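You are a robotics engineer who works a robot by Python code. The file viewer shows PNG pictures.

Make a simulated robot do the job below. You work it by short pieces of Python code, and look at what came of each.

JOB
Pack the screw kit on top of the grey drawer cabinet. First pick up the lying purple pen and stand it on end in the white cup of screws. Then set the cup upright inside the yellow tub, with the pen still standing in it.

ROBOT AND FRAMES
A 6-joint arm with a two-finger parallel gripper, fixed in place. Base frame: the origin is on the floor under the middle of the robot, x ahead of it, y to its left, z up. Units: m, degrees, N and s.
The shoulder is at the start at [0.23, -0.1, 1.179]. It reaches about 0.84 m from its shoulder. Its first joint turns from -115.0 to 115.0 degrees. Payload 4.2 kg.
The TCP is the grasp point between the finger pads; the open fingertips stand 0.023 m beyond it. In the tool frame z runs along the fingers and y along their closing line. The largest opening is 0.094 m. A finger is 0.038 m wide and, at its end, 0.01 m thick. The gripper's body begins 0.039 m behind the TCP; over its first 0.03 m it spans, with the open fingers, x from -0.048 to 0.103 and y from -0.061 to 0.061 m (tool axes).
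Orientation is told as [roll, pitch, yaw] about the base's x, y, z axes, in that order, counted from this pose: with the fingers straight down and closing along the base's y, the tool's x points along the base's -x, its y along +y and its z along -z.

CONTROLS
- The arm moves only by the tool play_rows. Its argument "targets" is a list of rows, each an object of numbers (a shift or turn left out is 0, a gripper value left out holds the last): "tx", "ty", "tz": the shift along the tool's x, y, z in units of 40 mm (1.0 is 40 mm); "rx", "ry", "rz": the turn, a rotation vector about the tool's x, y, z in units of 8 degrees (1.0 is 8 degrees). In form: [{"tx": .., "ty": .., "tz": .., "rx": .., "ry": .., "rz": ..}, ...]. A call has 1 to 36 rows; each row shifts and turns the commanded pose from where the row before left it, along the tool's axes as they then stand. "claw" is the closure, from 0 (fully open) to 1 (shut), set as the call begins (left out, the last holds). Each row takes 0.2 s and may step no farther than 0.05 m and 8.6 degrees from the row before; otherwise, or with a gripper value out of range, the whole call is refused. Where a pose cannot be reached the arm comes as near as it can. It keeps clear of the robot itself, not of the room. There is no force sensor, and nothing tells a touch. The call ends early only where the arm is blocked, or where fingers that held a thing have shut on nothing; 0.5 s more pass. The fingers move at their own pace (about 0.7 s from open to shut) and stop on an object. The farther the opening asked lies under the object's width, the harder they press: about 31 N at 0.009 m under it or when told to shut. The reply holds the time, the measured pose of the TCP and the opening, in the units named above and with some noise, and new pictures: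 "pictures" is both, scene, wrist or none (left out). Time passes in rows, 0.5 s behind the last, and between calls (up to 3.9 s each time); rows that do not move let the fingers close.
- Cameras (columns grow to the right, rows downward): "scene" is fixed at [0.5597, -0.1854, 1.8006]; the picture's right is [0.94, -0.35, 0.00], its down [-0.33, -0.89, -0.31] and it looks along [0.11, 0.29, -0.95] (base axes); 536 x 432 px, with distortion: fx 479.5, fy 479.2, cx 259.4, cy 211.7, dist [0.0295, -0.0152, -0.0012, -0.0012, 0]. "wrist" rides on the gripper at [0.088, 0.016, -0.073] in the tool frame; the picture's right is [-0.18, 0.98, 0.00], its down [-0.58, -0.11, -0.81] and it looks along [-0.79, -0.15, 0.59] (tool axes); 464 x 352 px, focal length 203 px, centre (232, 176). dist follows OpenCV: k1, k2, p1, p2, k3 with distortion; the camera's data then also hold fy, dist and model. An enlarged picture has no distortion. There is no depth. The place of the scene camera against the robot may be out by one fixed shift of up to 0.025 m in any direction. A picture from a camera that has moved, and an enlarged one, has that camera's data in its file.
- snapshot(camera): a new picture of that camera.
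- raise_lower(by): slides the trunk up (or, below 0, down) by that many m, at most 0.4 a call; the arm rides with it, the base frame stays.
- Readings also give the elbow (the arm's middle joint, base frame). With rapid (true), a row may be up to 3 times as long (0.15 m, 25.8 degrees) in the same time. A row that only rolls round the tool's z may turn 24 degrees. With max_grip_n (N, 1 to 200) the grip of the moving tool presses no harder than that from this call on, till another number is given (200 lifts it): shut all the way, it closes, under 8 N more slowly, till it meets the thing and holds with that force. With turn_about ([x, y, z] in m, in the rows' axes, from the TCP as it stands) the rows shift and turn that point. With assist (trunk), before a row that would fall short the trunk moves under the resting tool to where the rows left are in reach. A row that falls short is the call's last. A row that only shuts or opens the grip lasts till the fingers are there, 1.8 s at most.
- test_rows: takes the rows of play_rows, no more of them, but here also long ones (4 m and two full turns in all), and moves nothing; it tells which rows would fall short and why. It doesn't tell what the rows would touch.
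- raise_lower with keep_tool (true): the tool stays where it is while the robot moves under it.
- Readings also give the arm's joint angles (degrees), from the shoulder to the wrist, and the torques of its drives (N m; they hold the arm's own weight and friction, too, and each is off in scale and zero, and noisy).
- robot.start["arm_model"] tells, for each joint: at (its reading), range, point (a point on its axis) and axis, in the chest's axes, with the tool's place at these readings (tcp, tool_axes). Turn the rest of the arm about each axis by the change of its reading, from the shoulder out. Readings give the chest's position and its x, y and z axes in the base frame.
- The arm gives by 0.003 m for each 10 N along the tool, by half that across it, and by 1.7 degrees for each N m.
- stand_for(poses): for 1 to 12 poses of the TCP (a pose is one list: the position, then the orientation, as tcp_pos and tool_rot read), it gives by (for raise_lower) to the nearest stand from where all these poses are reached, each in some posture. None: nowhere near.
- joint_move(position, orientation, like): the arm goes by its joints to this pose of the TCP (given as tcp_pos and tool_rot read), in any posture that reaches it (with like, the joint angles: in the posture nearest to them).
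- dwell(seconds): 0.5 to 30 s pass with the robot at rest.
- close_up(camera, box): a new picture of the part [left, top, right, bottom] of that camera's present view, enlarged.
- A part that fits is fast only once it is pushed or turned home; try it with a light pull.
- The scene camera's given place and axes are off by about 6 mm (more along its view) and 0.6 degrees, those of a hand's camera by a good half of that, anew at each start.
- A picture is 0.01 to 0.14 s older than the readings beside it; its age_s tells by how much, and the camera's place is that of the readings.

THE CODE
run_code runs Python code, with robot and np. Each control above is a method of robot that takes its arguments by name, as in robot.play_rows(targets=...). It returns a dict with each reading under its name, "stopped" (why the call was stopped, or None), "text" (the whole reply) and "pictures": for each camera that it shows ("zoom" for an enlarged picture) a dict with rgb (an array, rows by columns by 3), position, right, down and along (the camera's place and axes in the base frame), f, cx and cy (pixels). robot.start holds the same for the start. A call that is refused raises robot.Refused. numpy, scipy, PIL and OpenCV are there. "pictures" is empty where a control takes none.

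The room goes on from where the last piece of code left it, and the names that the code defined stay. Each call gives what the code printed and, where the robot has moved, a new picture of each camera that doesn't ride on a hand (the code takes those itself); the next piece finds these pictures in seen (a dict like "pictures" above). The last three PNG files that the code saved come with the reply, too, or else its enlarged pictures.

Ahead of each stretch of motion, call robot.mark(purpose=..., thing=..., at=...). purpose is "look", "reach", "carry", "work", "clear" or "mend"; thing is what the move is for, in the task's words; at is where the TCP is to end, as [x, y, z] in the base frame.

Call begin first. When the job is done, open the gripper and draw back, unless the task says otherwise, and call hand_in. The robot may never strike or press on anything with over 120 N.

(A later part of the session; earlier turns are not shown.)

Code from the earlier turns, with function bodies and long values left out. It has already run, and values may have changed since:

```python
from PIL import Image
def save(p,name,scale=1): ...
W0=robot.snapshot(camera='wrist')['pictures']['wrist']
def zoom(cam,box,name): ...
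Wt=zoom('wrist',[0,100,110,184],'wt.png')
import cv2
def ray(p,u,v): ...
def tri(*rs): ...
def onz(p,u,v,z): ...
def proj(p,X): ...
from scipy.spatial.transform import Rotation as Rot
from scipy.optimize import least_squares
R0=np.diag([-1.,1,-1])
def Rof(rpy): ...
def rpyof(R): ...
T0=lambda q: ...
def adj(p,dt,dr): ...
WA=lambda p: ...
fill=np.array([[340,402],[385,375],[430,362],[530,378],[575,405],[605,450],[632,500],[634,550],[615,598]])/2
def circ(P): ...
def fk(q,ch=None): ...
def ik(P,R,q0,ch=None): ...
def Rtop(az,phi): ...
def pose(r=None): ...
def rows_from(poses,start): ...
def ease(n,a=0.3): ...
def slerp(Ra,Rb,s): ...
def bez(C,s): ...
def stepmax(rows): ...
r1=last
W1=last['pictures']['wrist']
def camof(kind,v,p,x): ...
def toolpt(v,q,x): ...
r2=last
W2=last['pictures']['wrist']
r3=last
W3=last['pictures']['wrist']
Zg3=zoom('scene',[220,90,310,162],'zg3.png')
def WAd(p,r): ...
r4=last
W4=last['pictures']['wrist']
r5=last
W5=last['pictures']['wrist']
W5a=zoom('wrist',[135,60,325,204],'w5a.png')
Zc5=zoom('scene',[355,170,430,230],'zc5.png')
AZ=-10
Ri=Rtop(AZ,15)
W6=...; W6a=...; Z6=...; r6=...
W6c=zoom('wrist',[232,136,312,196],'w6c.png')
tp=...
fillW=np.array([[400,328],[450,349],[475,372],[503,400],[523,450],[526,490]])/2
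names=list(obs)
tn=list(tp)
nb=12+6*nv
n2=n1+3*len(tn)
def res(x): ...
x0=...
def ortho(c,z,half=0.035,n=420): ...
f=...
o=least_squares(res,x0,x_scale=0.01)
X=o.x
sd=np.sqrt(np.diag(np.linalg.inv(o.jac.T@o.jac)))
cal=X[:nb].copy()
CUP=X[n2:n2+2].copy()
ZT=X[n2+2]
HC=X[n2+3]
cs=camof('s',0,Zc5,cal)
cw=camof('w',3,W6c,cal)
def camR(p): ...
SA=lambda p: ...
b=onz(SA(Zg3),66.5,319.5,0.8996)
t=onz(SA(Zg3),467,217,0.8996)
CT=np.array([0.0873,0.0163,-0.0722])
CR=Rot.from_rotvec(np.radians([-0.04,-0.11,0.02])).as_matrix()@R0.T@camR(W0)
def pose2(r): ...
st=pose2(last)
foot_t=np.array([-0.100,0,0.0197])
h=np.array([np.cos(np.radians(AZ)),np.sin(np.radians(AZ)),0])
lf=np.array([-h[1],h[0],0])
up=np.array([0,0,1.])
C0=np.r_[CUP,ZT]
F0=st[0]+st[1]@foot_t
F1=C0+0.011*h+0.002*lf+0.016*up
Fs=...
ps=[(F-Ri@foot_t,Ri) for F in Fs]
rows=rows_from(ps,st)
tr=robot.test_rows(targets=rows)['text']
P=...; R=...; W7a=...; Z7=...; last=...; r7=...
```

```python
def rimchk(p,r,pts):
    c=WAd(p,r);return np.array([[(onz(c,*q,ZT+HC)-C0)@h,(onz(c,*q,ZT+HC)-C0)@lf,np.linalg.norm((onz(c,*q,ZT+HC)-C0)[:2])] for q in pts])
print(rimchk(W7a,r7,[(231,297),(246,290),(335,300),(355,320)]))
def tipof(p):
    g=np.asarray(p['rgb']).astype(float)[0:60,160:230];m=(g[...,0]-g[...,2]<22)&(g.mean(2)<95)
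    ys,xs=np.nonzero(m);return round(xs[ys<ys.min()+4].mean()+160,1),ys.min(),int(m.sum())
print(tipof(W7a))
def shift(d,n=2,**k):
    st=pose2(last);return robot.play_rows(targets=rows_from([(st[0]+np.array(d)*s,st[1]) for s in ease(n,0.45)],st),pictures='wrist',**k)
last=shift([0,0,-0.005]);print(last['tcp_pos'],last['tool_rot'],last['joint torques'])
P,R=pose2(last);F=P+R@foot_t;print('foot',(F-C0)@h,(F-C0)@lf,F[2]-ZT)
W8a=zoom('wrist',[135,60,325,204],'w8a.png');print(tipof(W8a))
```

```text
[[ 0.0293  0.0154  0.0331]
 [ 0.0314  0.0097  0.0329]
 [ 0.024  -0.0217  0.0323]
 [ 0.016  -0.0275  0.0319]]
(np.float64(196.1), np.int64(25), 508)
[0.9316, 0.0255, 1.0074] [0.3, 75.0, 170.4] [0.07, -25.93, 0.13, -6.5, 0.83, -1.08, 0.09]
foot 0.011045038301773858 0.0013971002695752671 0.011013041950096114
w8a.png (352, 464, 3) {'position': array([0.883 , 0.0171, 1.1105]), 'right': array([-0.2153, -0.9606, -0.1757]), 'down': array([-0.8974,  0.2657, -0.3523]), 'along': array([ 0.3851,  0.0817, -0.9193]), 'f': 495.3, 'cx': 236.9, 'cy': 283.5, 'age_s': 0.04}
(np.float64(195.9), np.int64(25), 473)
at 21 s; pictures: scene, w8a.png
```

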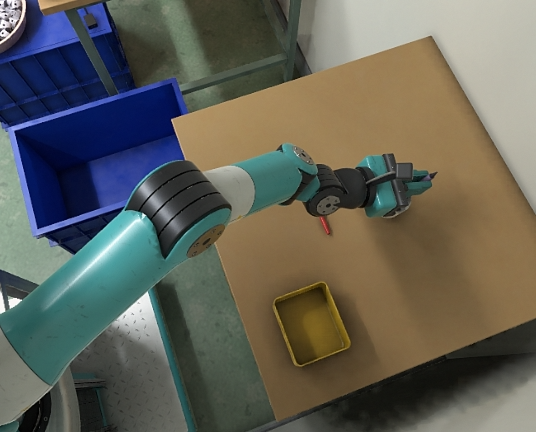

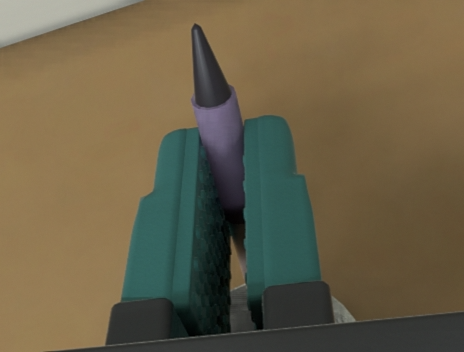

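```python
last=shift([0,0,-0.0045]);print(last['tcp_pos'],last['tool_rot'],last['joint torques']);r9=last
P,R=pose2(last);F=P+R@foot_t;print('foot',(F-C0)@h,(F-C0)@lf,F[2]-ZT)
W9a=zoom('wrist',[135,60,325,204],'w9a.png');print(tipof(W9a))
W9b=zoom('wrist',[210,145,290,205],'w9b.png')
Z9=zoom('scene',[355,170,430,230],'z9.png')
```

```text
[0.9333, 0.0255, 1.0027] [0.2, 75.1, 170.3] [0.16, -25.34, 0.11, -6.07, 0.82, -0.99, 0.04]
foot 0.013057920828698942 0.00212431267715351 0.006792186909877707
w9a.png (352, 464, 3) {'position': array([0.8848, 0.0177, 1.1066]), 'right': array([-0.2157, -0.9605, -0.176 ]), 'down': array([-0.8967,  0.2662, -0.3534]), 'along': array([ 0.3863,  0.0816, -0.9187]), 'f': 495.3, 'cx': 236.9, 'cy': 283.5, 'age_s': 0.042}
(np.float64(195.9), np.int64(25), 475)
w9b.png (352, 464, 3) {'position': array([0.8848, 0.0176, 1.1065]), 'right': array([-0.2157, -0.9605, -0.176 ]), 'down': array([-0.8968,  0.2662, -0.3532]), 'along': array([ 0.3861,  0.0816, -0.9188]), 'f': 1176.4, 'cx': 127.6, 'cy': 181.8, 'age_s': 0.046}
z9.png (434, 536, 3) {'position': array([ 0.5597, -0.1854,  1.8006]), 'right': array([ 0.9378, -0.3473,  0.    ]), 'down': array([-0.3299, -0.8909, -0.3121]), 'along': array([ 0.1084,  0.2927, -0.95  ]), 'f': 3442.8, 'cx': -686.2, 'cy': 300.4, 'age_s': 0.026}
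at 22 s; pictures: scene, w9a.png, w9b.png, z9.png
```

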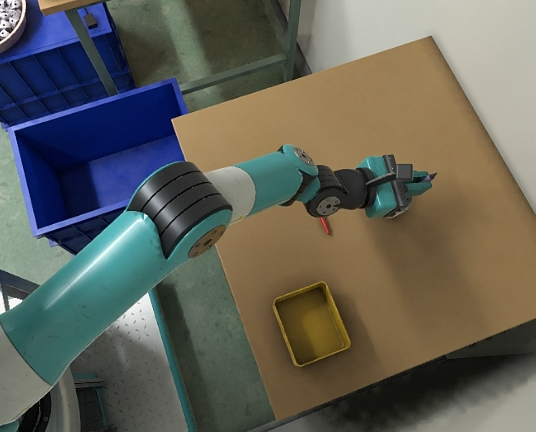

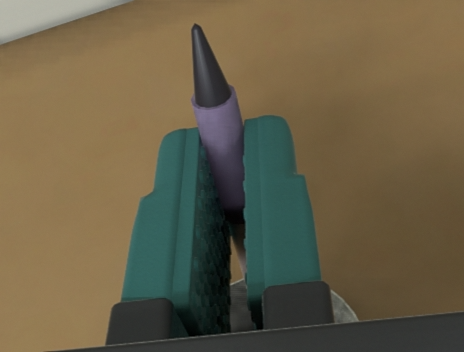

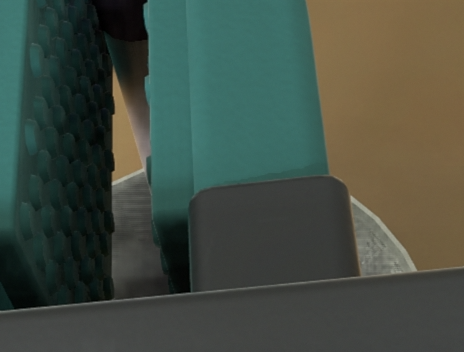

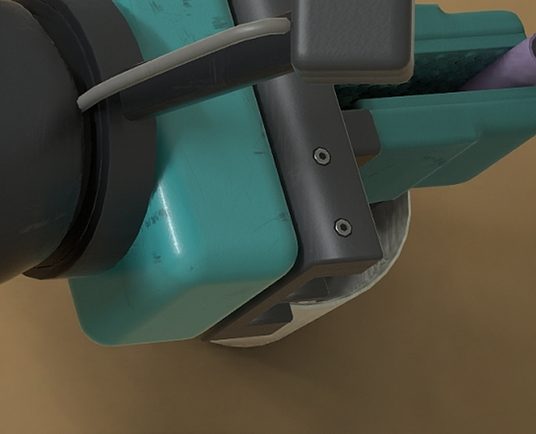

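```python
def overlay(p,c,name,cen=None,sc=2,extra=[],zb=None):
    cen=CUP if cen is None else cen;zb=ZT if zb is None else zb
    im=cv2.resize(np.asarray(p['rgb']),None,fx=sc,fy=sc,interpolation=cv2.INTER_CUBIC).copy()
    a=np.linspace(0,2*np.pi,60)
    for z,r_ in[(zb+.0005,0.0239),(zb+HC,0.031)]:
        for q in proj(c,np.stack([cen[0]+r_*np.cos(a),cen[1]+r_*np.sin(a),a*0+z],1)): cv2.circle(im,tuple(int(round(v*sc)) for v in q),1,(255,0,0),-1)
    for X_ in extra: cv2.circle(im,tuple(int(round(v*sc)) for v in proj(c,X_)),2,(0,255,0),-1)
    Image.fromarray(im).save(name)
overlay(Z9,SA(Z9),'o9.png');overlay(Z7,SA(Z7),'o7.png')
print(rimchk(W9b,r9,[(113,183),(141,169),(352,195),(380,220),(414,268)]))
print(rimchk(W8a,r7,[(231,290),(246,283),(335,297),(355,320)]))
```

```text
[[ 0.033   0.0136  0.0357]
 [ 0.0347  0.0093  0.036 ]
 [ 0.0272 -0.0207  0.0341]
 [ 0.023  -0.0241  0.0333]
 [ 0.0156 -0.0277  0.0318]]
[[ 0.0304  0.0135  0.0332]
 [ 0.0324  0.0079  0.0334]
 [ 0.0237 -0.0225  0.0327]
 [ 0.0149 -0.0281  0.0318]]
at 22 s; pictures: o9.png, o7.png
```

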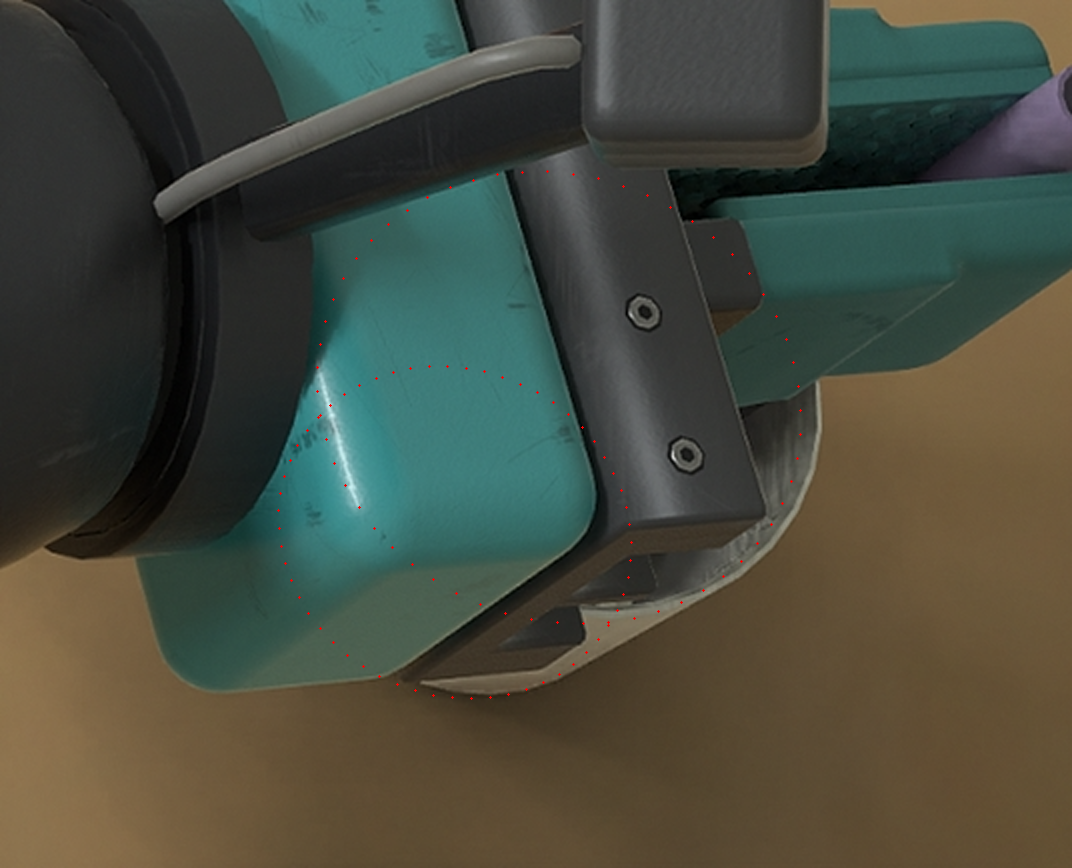

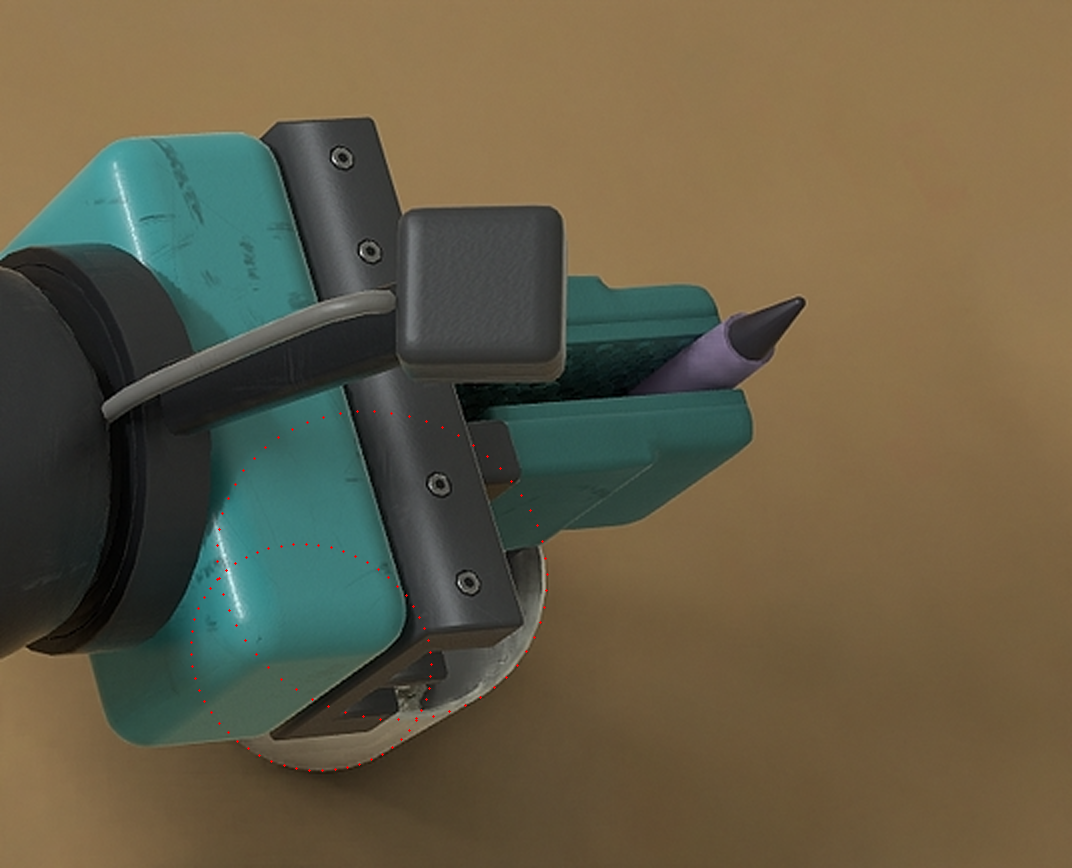

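```python
last=robot.play_rows(targets=[{'tx':-0.00175/0.04,'tz':-0.0002/0.04}]*2,pictures='wrist');print(last['tcp_pos'],last['tool_rot'],last['joint torques']);r10=last
P,R=pose2(last);F=P+R@foot_t;print('foot',(F-C0)@h,(F-C0)@lf,F[2]-ZT)
W10a=zoom('wrist',[135,60,325,204],'w10a.png');print(tipof(W10a))
Z10=zoom('scene',[355,170,430,230],'z10.png');overlay(Z10,SA(Z10),'z10.png')
```

```text
[0.9312, 0.0256, 0.9998] [0.3, 75.1, 170.4] [0.26, -24.7, 0.14, -6.48, 0.92, -1.07, 0.12]
foot 0.010757716238925893 0.0012502452897013214 0.0033795387640975783
w10a.png (352, 464, 3) {'position': array([0.8823, 0.0167, 1.1026]), 'right': array([-0.2161, -0.9603, -0.1762]), 'down': array([-0.8969,  0.2665, -0.3531]), 'along': array([ 0.386 ,  0.0818, -0.9189]), 'f': 495.3, 'cx': 236.9, 'cy': 283.5, 'age_s': 0.036}
(np.float64(196.1), np.int64(25), 505)
z10.png (434, 536, 3) {'position': array([ 0.5597, -0.1854,  1.8006]), 'right': array([ 0.9378, -0.3473,  0.    ]), 'down': array([-0.3299, -0.8909, -0.3121]), 'along': array([ 0.1084,  0.2927, -0.95  ]), 'f': 3442.8, 'cx': -686.2, 'cy': 300.4, 'age_s': 0.04}
at 27 s; pictures: scene, w10a.png, z10.png
```

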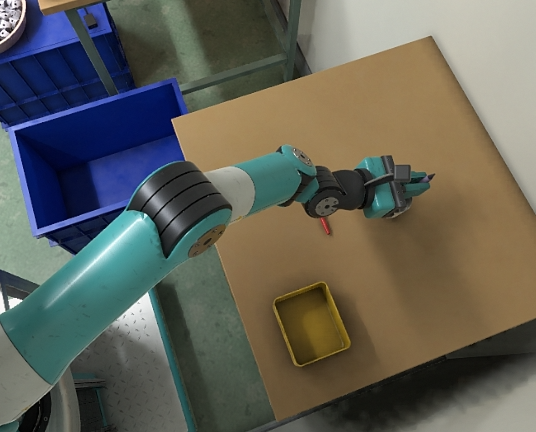

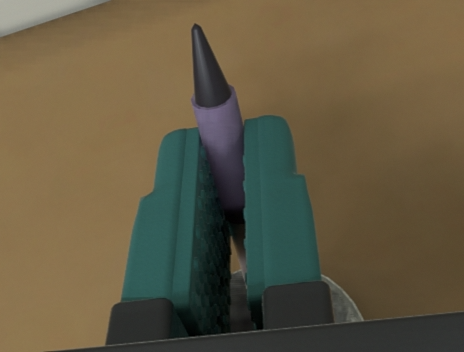

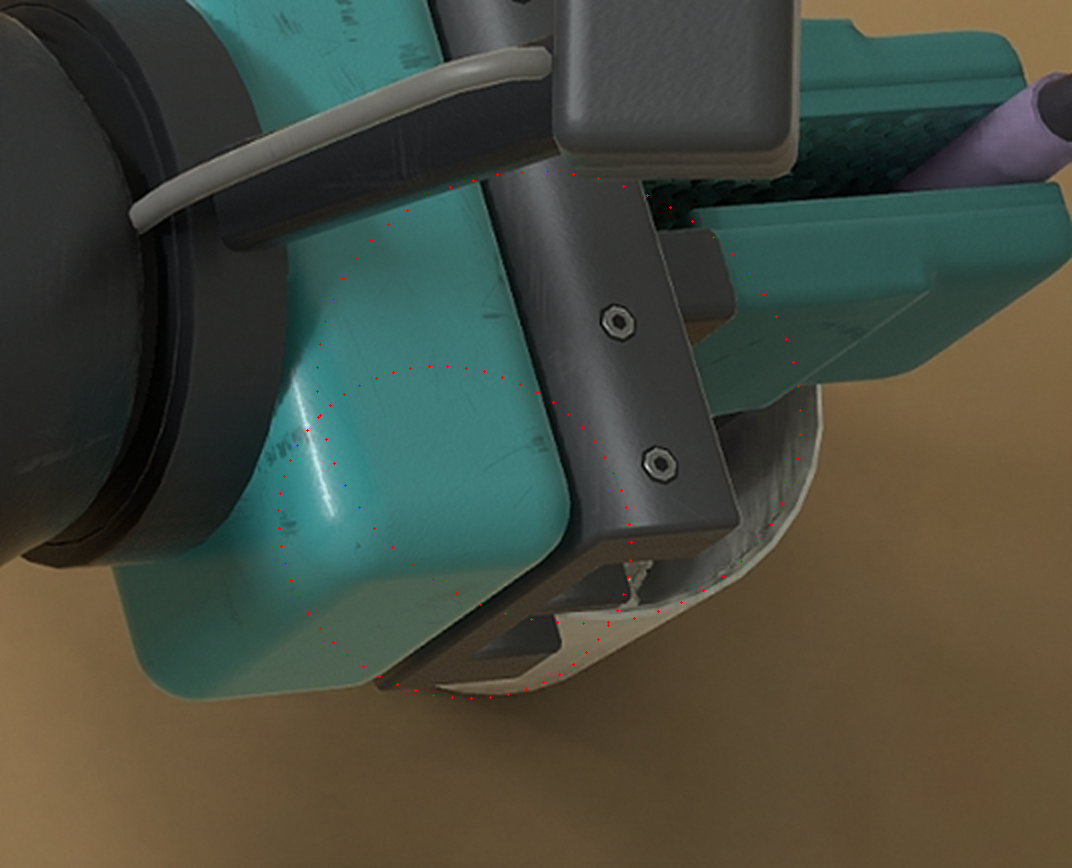

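```python
last=shift([0,0,-0.0025],n=1);print(last['tcp_pos'],last['tool_rot'],last['joint torques']);r11=last
P,R=pose2(last);F=P+R@foot_t;print('foot',(F-C0)@h,(F-C0)@lf,F[2]-ZT)
W11a=zoom('wrist',[135,60,325,204],'w11a.png');print(tipof(W11a))
Z11=zoom('scene',[355,170,430,230],'z11.png');overlay(Z11,SA(Z11),'z11.png')
```

```text
[0.9314, 0.0256, 0.9994] [0.2, 75.2, 170.3] [-0.11, -21.53, 0.22, -4.74, 0.48, -0.43, 0.15]
foot 0.010916796310906828 0.0015173253696243246 0.0033043453441220505
w11a.png (352, 464, 3) {'position': array([0.882 , 0.0173, 1.1029]), 'right': array([-0.2164, -0.9604, -0.1759]), 'down': array([-0.8961,  0.2669, -0.3548]), 'along': array([ 0.3878,  0.0808, -0.9182]), 'f': 495.3, 'cx': 236.9, 'cy': 283.5, 'age_s': 0.046}
(np.float64(195.6), np.int64(24), 479)
z11.png (434, 536, 3) {'position': array([ 0.5597, -0.1854,  1.8006]), 'right': array([ 0.9378, -0.3473,  0.    ]), 'down': array([-0.3299, -0.8909, -0.3121]), 'along': array([ 0.1084,  0.2927, -0.95  ]), 'f': 3442.8, 'cx': -686.2, 'cy': 300.4, 'age_s': 0.036}
at 32 s; pictures: scene, w11a.png, z11.png
```

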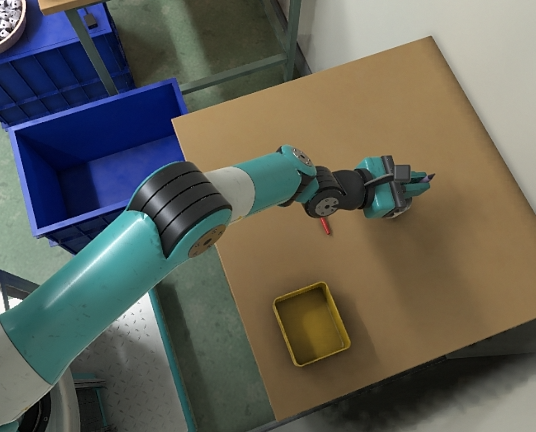

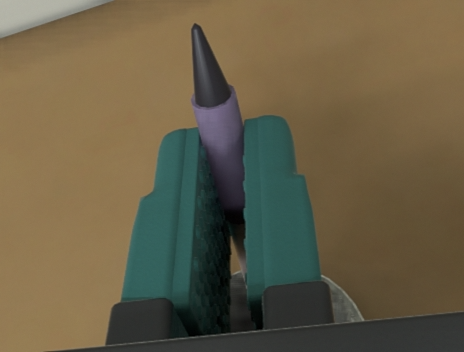

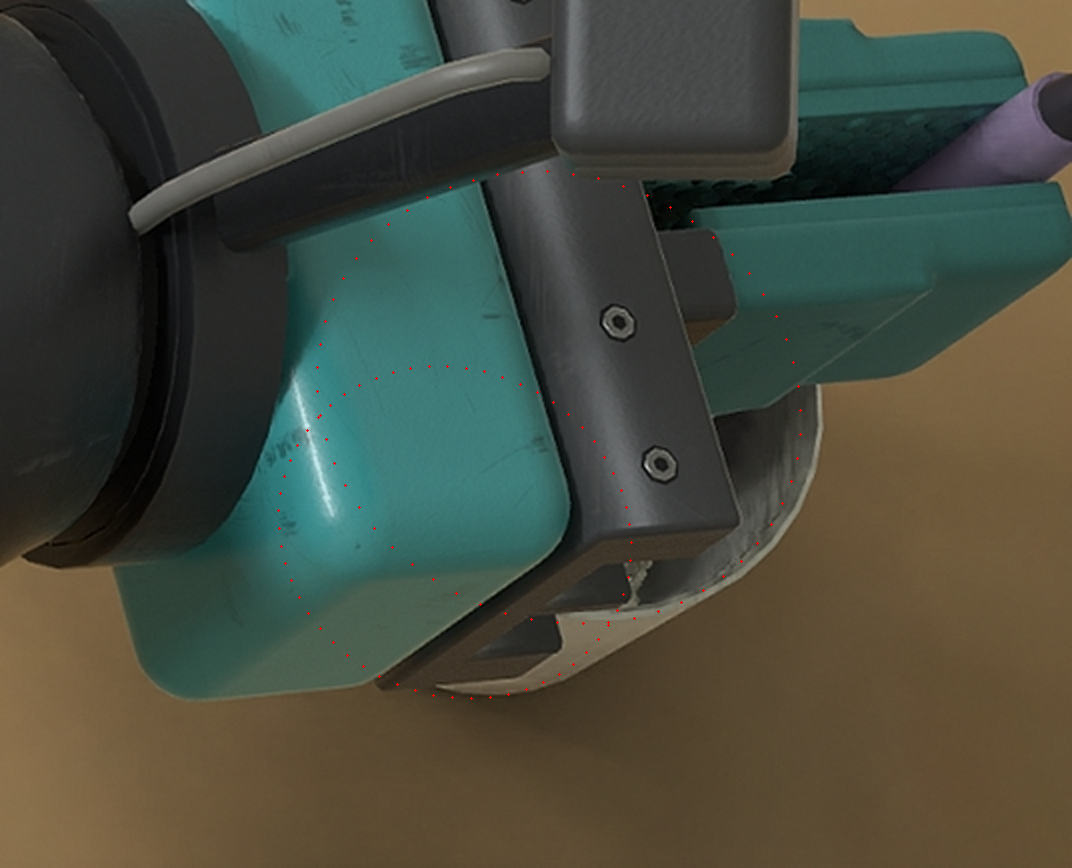

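```python
robot.mark(purpose='clear',thing='purple pen',at=last['tcp_pos'])
last=robot.play_rows(targets=[{}],claw=0.05,pictures='wrist');print(last['text']);r12=last
W12=last['pictures']['wrist'];save(W12,'w12.png',2)
W12a=zoom('wrist',[135,60,325,204],'w12a.png')
Z12=zoom('scene',[355,140,465,228],'z12.png')
```

```text
clock: 33.0
tcp_pos: [0.9306, 0.0264, 0.9968]
tool_rot: [0.3, 75.2, 170.0]
finger_gap: 0.0899
joint angles: [-20.9, 71.6, 0.0, 70.8, 35.3, -30.0, -151.8]
joint torques: [-0.1, -25.59, 0.29, -6.26, 0.88, -0.93, 0.08]
elbow: [0.5477, 0.0216, 1.2535]
joints allow a turn about the tool's z of: [320.0, -20.0]
trunk travel left (down, up): [-0.774, 0.216]
chest position: [0.2303, -0.0012, 1.178]
chest axes: [[1.0, 0.0, -0.0001], [0.0, 1.0, 0.0], [0.0001, 0.0, 1.0]]
w12a.png (352, 464, 3) {'position': array([0.8817, 0.0179, 1.0998]), 'right': array([-0.2227, -0.9586, -0.177 ]), 'down': array([-0.8935,  0.2734, -0.3564]), 'along': array([ 0.3901,  0.0788, -0.9174]), 'f': 495.3, 'cx': 236.9, 'cy': 283.5, 'age_s': 0.056}
z12.png (434, 536, 3) {'position': array([ 0.5597, -0.1854,  1.8006]), 'right': array([ 0.9378, -0.3473,  0.    ]), 'down': array([-0.3299, -0.8909, -0.3121]), 'along': array([ 0.1084,  0.2927, -0.95  ]), 'f': 2347.8, 'cx': -467.6, 'cy': 352.0, 'age_s': 0.022}
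at 33 s; pictures: scene, w12.png, w12a.png, z12.png
```

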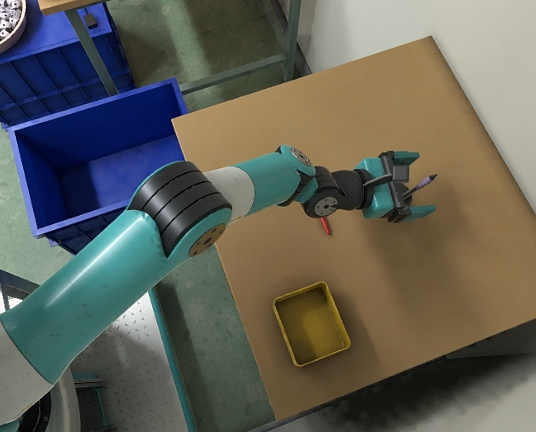

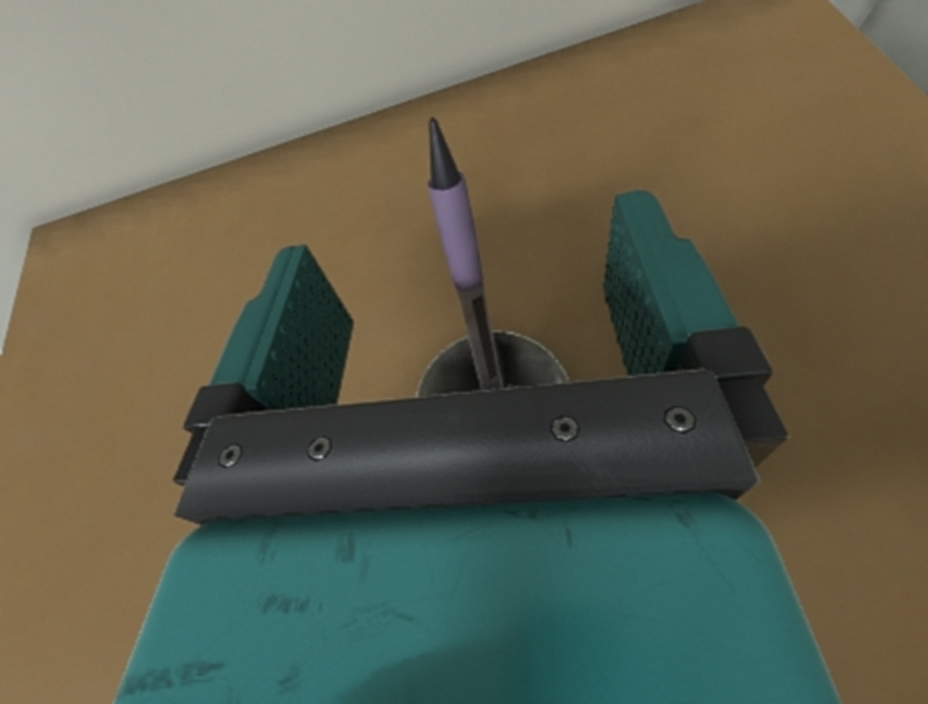

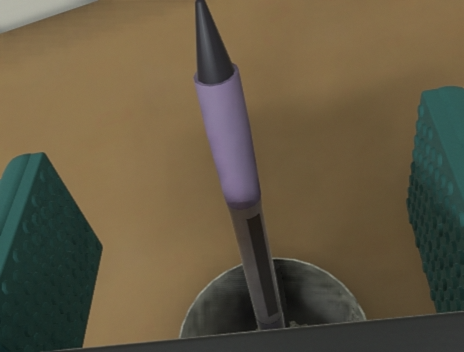

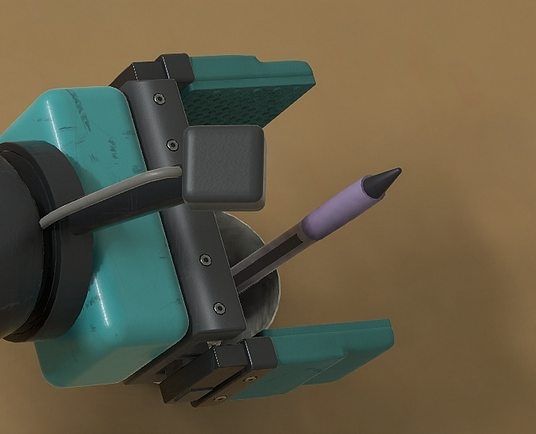

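```python
cw=WAd(W12a,r12);cs=SA(Z12)
c1=circ(np.array([onz(cw,*q,ZT+HC) for q in[(180,336),(190,308),(210,282),(240,265),(280,258),(315,265),(345,287),(365,316)]]));print(c1)
Pr=np.array([onz(SA(Z11),*q,ZT+HC) for q in np.array([(820,385),(822,430),(812,480),(778,542),(740,580),(680,607),(620,618),(570,617)])/2]+[onz(cs,*q,ZT+HC) for q in[(218,210),(243,222),(262,238)]])
c2=least_squares(lambda c:np.linalg.norm(Pr[:,:2]-c,axis=1)-0.031,CUP).x;print(c2)
T=tri(ray(WAd(W12,r12),216.5,59.5),ray(cs,401,169));print('tip',T)
CUP2=(c1[0][:2]+c2)/2
st=pose2(last);Rc=Rtop(AZ,45);Pc=np.r_[CUP2,ZT+0.049]
ps=[(bez([st[0],[Pc[0]-0.002,Pc[1],0.975],Pc],s),slerp(st[1],Rc,s)) for s in ease(10,0.4)]
rows=rows_from(ps,st);tr=robot.test_rows(targets=rows)['text'];print(tr,Pc)
if 'every row' in tr and np.linalg.norm(c1[0][:2]-c2)<0.004:
    robot.mark(purpose='reach',thing='white cup of screws',at=Pc.tolist())
    last=robot.play_rows(targets=rows,pictures='wrist');print(last['text']);r13=last
    W13=last['pictures']['wrist'];save(W13,'w13.png',2)
    Z13=zoom('scene',[340,150,450,238],'z13.png')
    Zt2=zoom('scene',[250,270,380,375],'zt2.png');save(Zt2,'zt2.png',2)
```

```text
(array([0.9191, 0.0259, 0.0307]), np.float64(0.0002903406932279369))
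[0.9167 0.0261]
tip (array([0.9634, 0.0177, 1.0369]), [7.550055350859125e-05, 7.550055350867208e-05])
every row is in reach [0.9179 0.026  0.9437]
clock: 35.8
tcp_pos: [0.9169, 0.0249, 0.9438]
tool_rot: [0.1, 44.9, 170.2]
finger_gap: 0.0899
joint angles: [-17.1, 70.4, 0.0, 65.0, 18.8, 2.9, -161.2]
joint torques: [0.18, -26.2, 0.06, -6.27, 0.38, -0.81, 0.11]
elbow: [0.5562, 0.0003, 1.2615]
joints allow a turn about the tool's z of: [330.0, -10.0]
trunk travel left (down, up): [-0.774, 0.216]
chest position: [0.2302, -0.0012, 1.178]
chest axes: [[1.0, 0.0, 0.0], [0.0, 1.0, 0.0], [0.0, 0.0, 1.0]]
z13.png (434, 536, 3) {'position': array([ 0.5597, -0.1854,  1.8006]), 'right': array([ 0.9378, -0.3473,  0.    ]), 'down': array([-0.3299, -0.8909, -0.3121]), 'along': array([ 0.1084,  0.2927, -0.95  ]), 'f': 2346.0, 'cx': -394.0, 'cy': 303.2, 'age_s': 0.051}
zt2.png (434, 536, 3) {'position': array([ 0.5597, -0.1854,  1.8006]), 'right': array([ 0.9378, -0.3473,  0.    ]), 'down': array([-0.3299, -0.8909, -0.3121]), 'along': array([ 0.1084,  0.2927, -0.95  ]), 'f': 1978.8, 'cx': 38.6, 'cy': -239.9, 'age_s': 0.051}
at 36 s; pictures: scene, w13.png, z13.png, zt2.png
```

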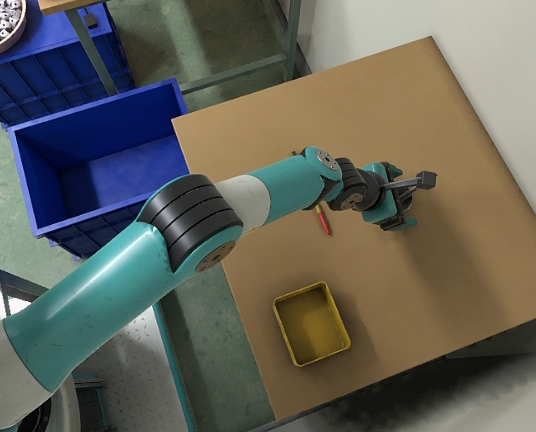

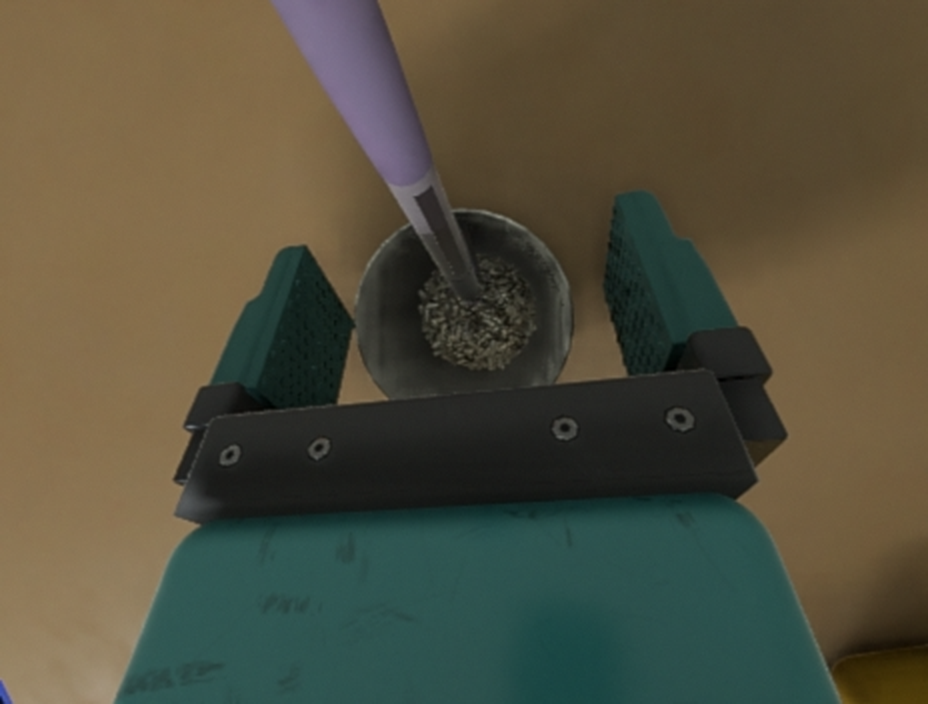

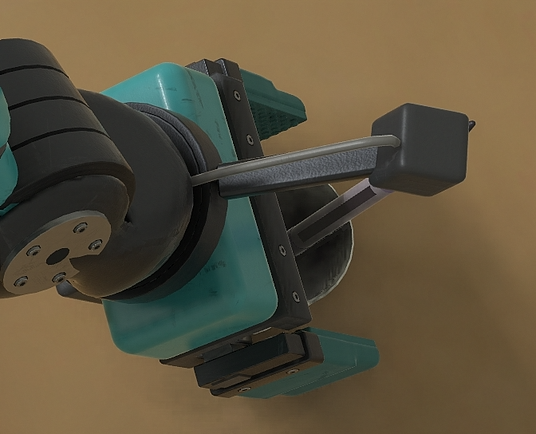

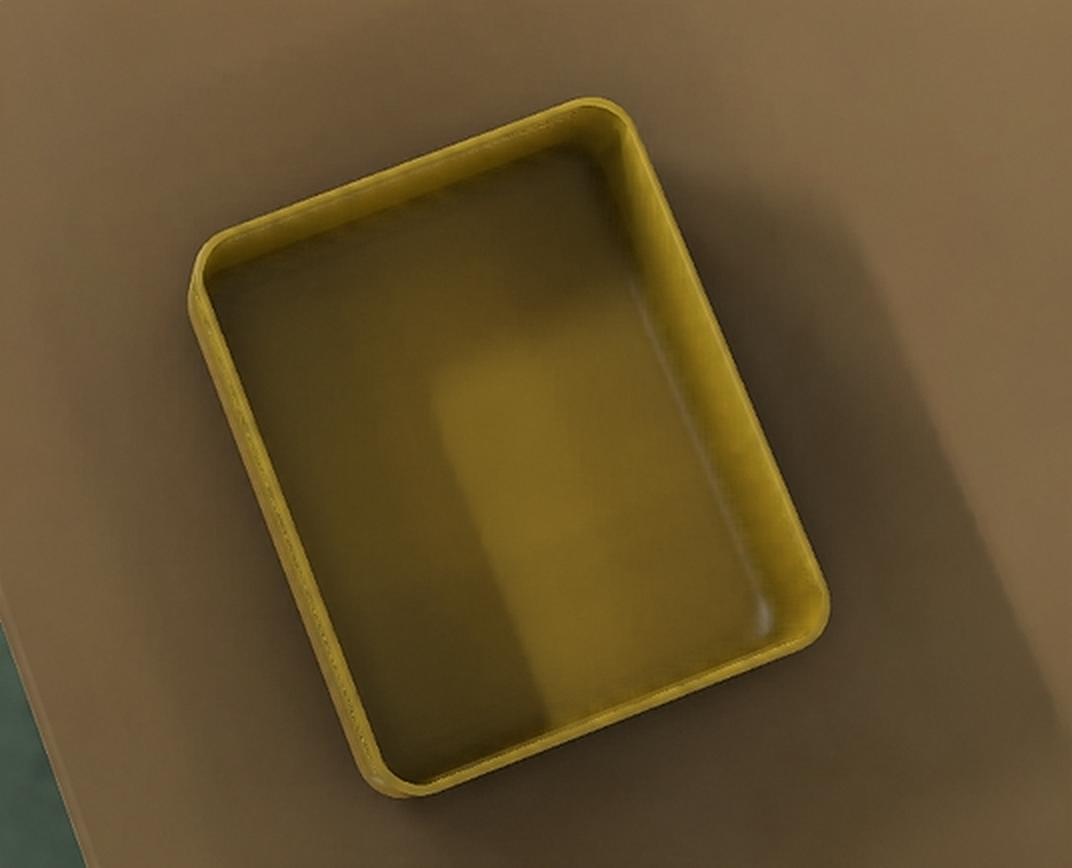

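```python
cw=WAd(W13,r13);P,R=pose2(r13)
rimpx=np.array([(355,315),(362,275),(385,240),(470,208),(510,217),(545,245),(568,285),(574,325),(565,365),(365,365),(385,396)])/2
c1=circ(np.array([onz(cw,*q,ZT+HC) for q in rimpx]));print(c1,P,(np.r_[c1[0][:2],0]-P)@lf,(np.r_[c1[0][:2],0]-P)@h)
inner={'near':[(215,320),(375,745)],'far':[(636,150),(812,585)],'left':[(240,236),(565,110)],'right':[(440,777),(790,641)]}
for k,v in inner.items(): print(k,[onz(SA(Zt2),q[0]/2,q[1]/2,0.942) for q in v])
print('floor glint',tri(ray(SA(Zt2),381,309),ray(camof('w',0,Wt,cal),240,237)))
print('W6 tub inner corner',tri(ray(SA(Zt2),309,56),ray(camof('w',3,W6,cal),431,315)))
print('W13',onz(cw,420,330,ZT))
W13a=zoom('wrist',[150,75,320,204],'w13a.png')
```

```text
(array([0.918 , 0.0259, 0.0307]), np.float64(0.0003008165928451295)) [0.9172 0.0253 0.9437] 0.0007909010587710065 0.0007112525726704753
near [array([ 0.6374, -0.086 ,  0.942 ]), array([ 0.6372, -0.1767,  0.942 ])]
far [array([ 0.7339, -0.084 ,  0.942 ]), array([ 0.7328, -0.1789,  0.942 ])]
left [array([ 0.6486, -0.0715,  0.942 ]), array([ 0.7231, -0.0708,  0.942 ])]
right [array([ 0.6472, -0.187 ,  0.942 ]), array([ 0.7241, -0.1874,  0.942 ])]
floor glint (array([ 0.7282, -0.1815,  0.8999]), [0.0003379269038257162, 0.00033792690382583384])
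W6 tub inner corner (array([ 0.7339, -0.0761,  0.9442]), [0.0010111789966099577, 0.0010111789966097127])
W13 [ 0.734  -0.0761  0.8947]
w13a.png (352, 464, 3) {'position': array([0.9253, 0.0078, 1.0563]), 'right': array([-0.2972, -0.9462, -0.128 ]), 'down': array([-0.9477,  0.2761,  0.1599]), 'along': array([-0.1159,  0.1688, -0.9788]), 'f': 553.5, 'cx': 223.8, 'cy': 275.6, 'age_s': 0.051}
at 36 s; pictures: w13a.png
```

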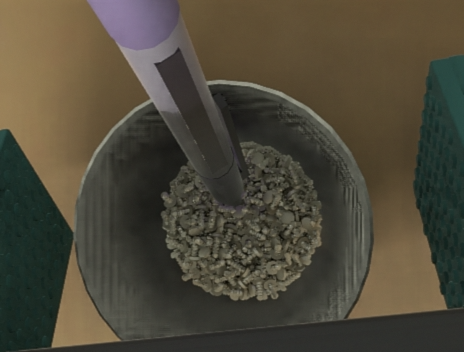

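```python
last=robot.play_rows(targets=[{}],claw=1.0,max_grip_n=7,pictures='wrist');print(last['text']);r14=last
W14a=zoom('wrist',[150,75,320,204],'w14a.png')
```

```text
clock: 38.8
tcp_pos: [0.9167, 0.0249, 0.9439]
tool_rot: [0.2, 44.7, 170.3]
finger_gap: 0.0605
joint angles: [-17.1, 70.3, 0.0, 65.1, 18.8, 2.9, -161.2]
joint torques: [0.34, -25.72, 0.21, -7.11, 0.46, -0.85, 0.04]
elbow: [0.5562, 0.0003, 1.2615]
joints allow a turn about the tool's z of: [330.0, -10.0]
trunk travel left (down, up): [-0.774, 0.216]
chest position: [0.2303, -0.0012, 1.178]
chest axes: [[1.0, 0.0, -0.0001], [0.0, 1.0, 0.0], [0.0001, 0.0, 1.0]]
w14a.png (352, 464, 3) {'position': array([0.9253, 0.0078, 1.0563]), 'right': array([-0.2974, -0.9462, -0.1274]), 'down': array([-0.9475,  0.2762,  0.1608]), 'along': array([-0.1169,  0.1686, -0.9787]), 'f': 553.5, 'cx': 223.8, 'cy': 275.6, 'age_s': 0.047}
at 39 s; pictures: scene, w14a.png
```

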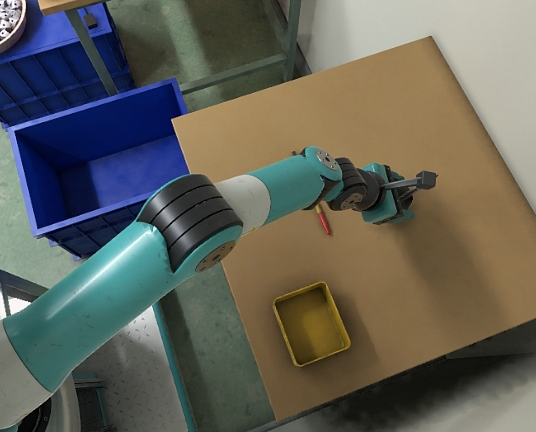

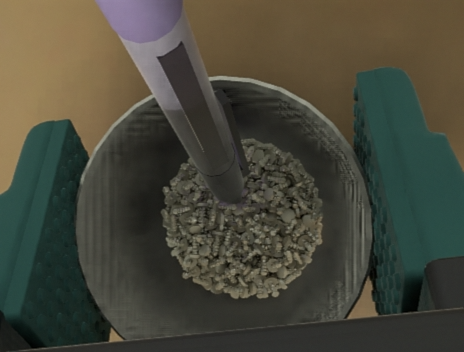

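```python
st=pose2(last);TUB=np.array([0.6875,-0.129])
Pa=np.r_[TUB,st[0][2]+0.064]
Cb=[st[0],st[0]+[0,0,0.085],(st[0]+Pa)/2+[0,0,0.055],Pa+[0.01,0.007,0.035],Pa]
ss=np.linspace(0,1,400);pts=np.array([bez(Cb,s) for s in ss]);al=np.r_[0,np.cumsum(np.linalg.norm(np.diff(pts,axis=0),axis=1))]
ps=[(bez(Cb,np.interp(s*al[-1],al,ss)),st[1]) for s in ease(26,0.4)]
rows=rows_from(ps,st);print(stepmax(rows),np.abs(np.diff([p for p,_ in ps],2,axis=0)).max()/0.04)
q=last['joint angles']
for p,r in ps[::5]+[(np.r_[TUB,0.946],st[1])]:
    q,e=ik(p,r,q);print(p,q,e)
tr=robot.test_rows(targets=rows+[rows_from([(np.r_[TUB,0.945],st[1])],ps[-1])[0]])['text'];print(tr)
if 'every row' in tr:
    robot.mark(purpose='carry',thing='white cup of screws',at=[*TUB,0.946])
    last=robot.play_rows(targets=rows,pictures='wrist');print(last['text']);r15=last
    W15=last['pictures']['wrist'];save(W15,'w15.png',2)
    W15a=zoom('wrist',[150,75,320,204],'w15a.png')
    Z15=zoom('scene',[250,270,380,375],'z15.png')
```

```text
(np.float64(0.017400350270341456), np.float64(0.0)) 0.0643975325174434
[0.917  0.0253 0.9451] [ -17.    70.3    0.    65.2   18.7    2.9 -161.3] 0.0
[0.9039 0.0165 0.9839] [ -16.5   63.2    0.    72.9   18.3    2.2 -161.4] 0.0
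[ 0.8436 -0.024   1.0185] [ -13.8   50.5    0.    94.3   16.6   -6.8 -160.8] 0.0
[ 0.772  -0.0721  1.0294] [  -9.3   41.3    0.   113.7   14.1  -17.6 -161.9] 0.0
[ 0.7084 -0.1148  1.0243] [  -3.4   36.7    0.   128.    10.7  -28.3 -165.5] 0.0
[ 0.6875 -0.129   1.0078] [  -0.9   38.3    0.   131.8    9.2  -34.1 -167.2] 0.0
[ 0.6875 -0.129   0.946 ] [  -1.2   49.4    0.   129.    10.6  -42.2 -165. ] 0.0
every row is in reach
clock: 48.6
tcp_pos: [0.6883, -0.1266, 1.0082]
tool_rot: [0.2, 44.7, 170.3]
finger_gap: 0.0605
joint angles: [-1.2, 38.1, 0.0, 131.7, 9.5, -33.8, -166.8]
joint torques: [0.53, -16.25, 0.12, -3.67, 0.22, -0.98, 0.04]
elbow: [0.4792, -0.0946, 1.4298]
joints allow a turn about the tool's z of: [340.0, 0.0]
trunk travel left (down, up): [-0.774, 0.216]
chest position: [0.2303, -0.0013, 1.178]
chest axes: [[1.0, 0.0, -0.0001], [0.0, 1.0, 0.0001], [0.0001, -0.0001, 1.0]]
w15a.png (352, 464, 3) {'position': array([ 0.6967, -0.1453,  1.121 ]), 'right': array([-0.298 , -0.9458, -0.1291]), 'down': array([-0.9473,  0.2764,  0.162 ]), 'along': array([-0.1175,  0.1706, -0.9783]), 'f': 553.5, 'cx': 223.8, 'cy': 275.6, 'age_s': 0.037}
z15.png (434, 536, 3) {'position': array([ 0.5597, -0.1854,  1.8006]), 'right': array([ 0.9378, -0.3473,  0.    ]), 'down': array([-0.3299, -0.8909, -0.3121]), 'along': array([ 0.1084,  0.2927, -0.95  ]), 'f': 1978.8, 'cx': 38.6, 'cy': -239.9, 'age_s': 0.031}
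at 49 s; pictures: scene, w15.png, w15a.png, z15.png
```

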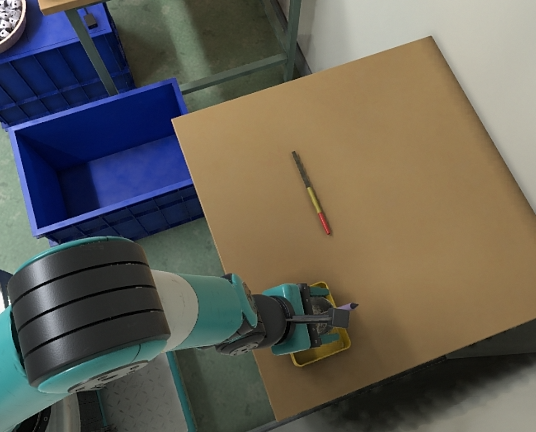

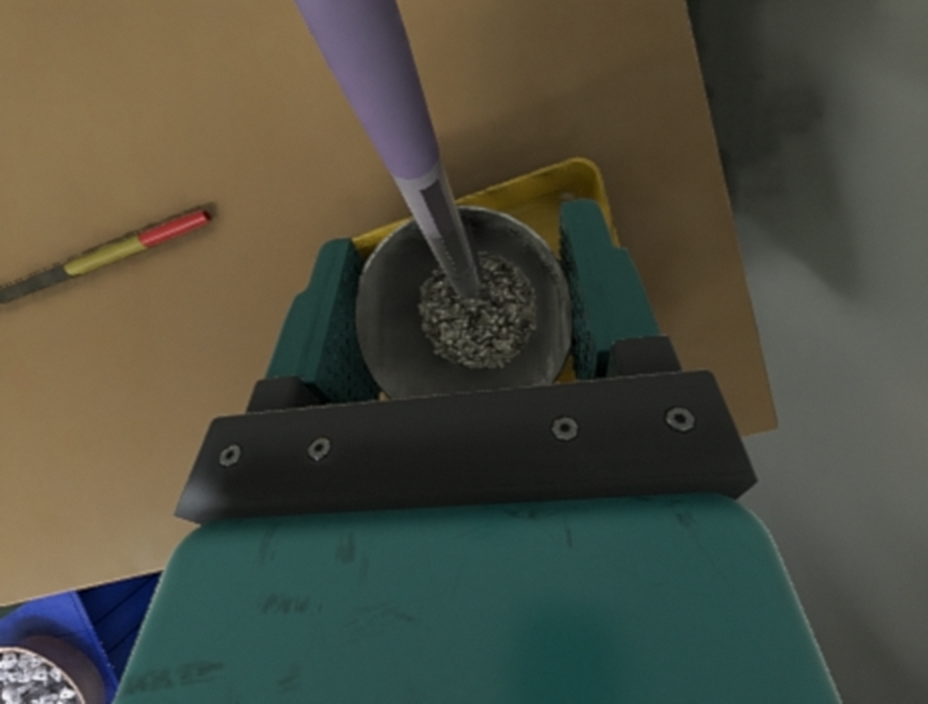

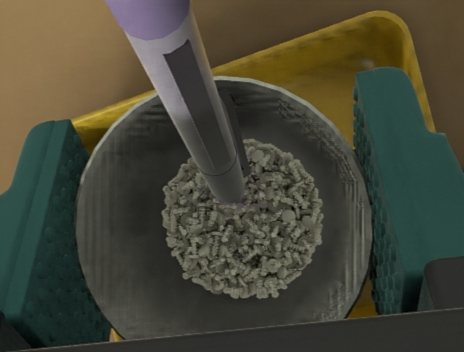

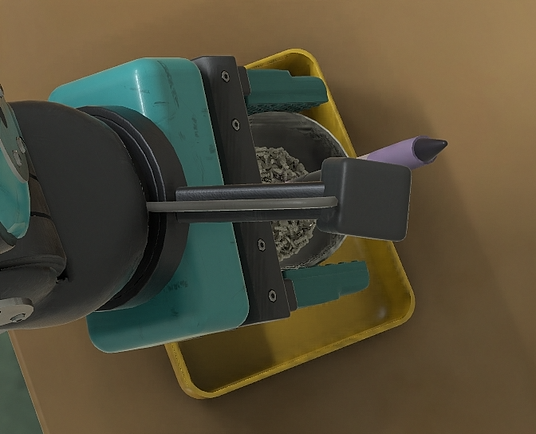

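```python
cw=WAd(W15a,r15)
far=[onz(cw,*q,0.943) for q in[(85,122),(230,69),(350,25)]];rt=[onz(cw,*q,0.943) for q in[(407,45),(425,120)]]
print(far,rt)
print('corner',tri(ray(cw,400,16),ray(SA(Z15),412,316)))
st=pose2(last);print(st[0])
Pd=np.array([0.6875,-0.129,0.9462])
if abs(far[1][0]-0.7335)<0.004 and abs(rt[1][1]+0.187)<0.004:
    ps=[(bez([st[0],[Pd[0],Pd[1],0.985],Pd],s),st[1]) for s in ease(11,0.45)]
    last=robot.play_rows(targets=rows_from(ps,st),pictures='wrist');print(last['text']);r16=last
    print(pose2(last)[0])
    W16a=zoom('wrist',[150,75,320,204],'w16a.png')
    W16=last['pictures']['wrist'];save(W16,'w16.png',2)
    Z16=zoom('scene',[250,270,380,375],'z16.png')
```

```text
[array([ 0.7348, -0.0847,  0.943 ]), array([ 0.735 , -0.1353,  0.943 ]), array([ 0.7352, -0.1737,  0.943 ])] [array([ 0.724 , -0.1881,  0.943 ]), array([ 0.7012, -0.1876,  0.943 ])]
corner (array([ 0.7318, -0.1881,  0.9436]), [0.000743745339269441, 0.0007437453392695886])
[ 0.6884 -0.1269  1.0083]
clock: 55.7
tcp_pos: [0.6863, -0.1299, 0.9469]
tool_rot: [0.1, 44.9, 170.2]
finger_gap: 0.0604
joint angles: [-0.9, 49.0, 0.0, 129.2, 10.4, -42.1, -165.4]
joint torques: [0.45, -17.23, 0.04, -1.64, 0.23, -0.74, 0.05]
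elbow: [0.5187, -0.0948, 1.3786]
joints allow a turn about the tool's z of: [330.0, 0.0]
trunk travel left (down, up): [-0.774, 0.216]
chest position: [0.2302, -0.0013, 1.1781]
chest axes: [[1.0, 0.0, 0.0], [0.0, 1.0, 0.0001], [0.0, -0.0001, 1.0]]
[ 0.6871 -0.1304  0.9468]
w16a.png (352, 464, 3) {'position': array([ 0.6959, -0.1486,  1.0595]), 'right': array([-0.2978, -0.946 , -0.1276]), 'down': array([-0.9474,  0.2766,  0.1607]), 'along': array([-0.1167,  0.1688, -0.9787]), 'f': 553.5, 'cx': 223.8, 'cy': 275.6, 'age_s': 0.027}
z16.png (434, 536, 3) {'position': array([ 0.5597, -0.1854,  1.8006]), 'right': array([ 0.9378, -0.3473,  0.    ]), 'down': array([-0.3299, -0.8909, -0.3121]), 'along': array([ 0.1084,  0.2927, -0.95  ]), 'f': 1978.8, 'cx': 38.6, 'cy': -239.9, 'age_s': 0.042}
at 56 s; pictures: scene, w16a.png, w16.png, z16.png
```

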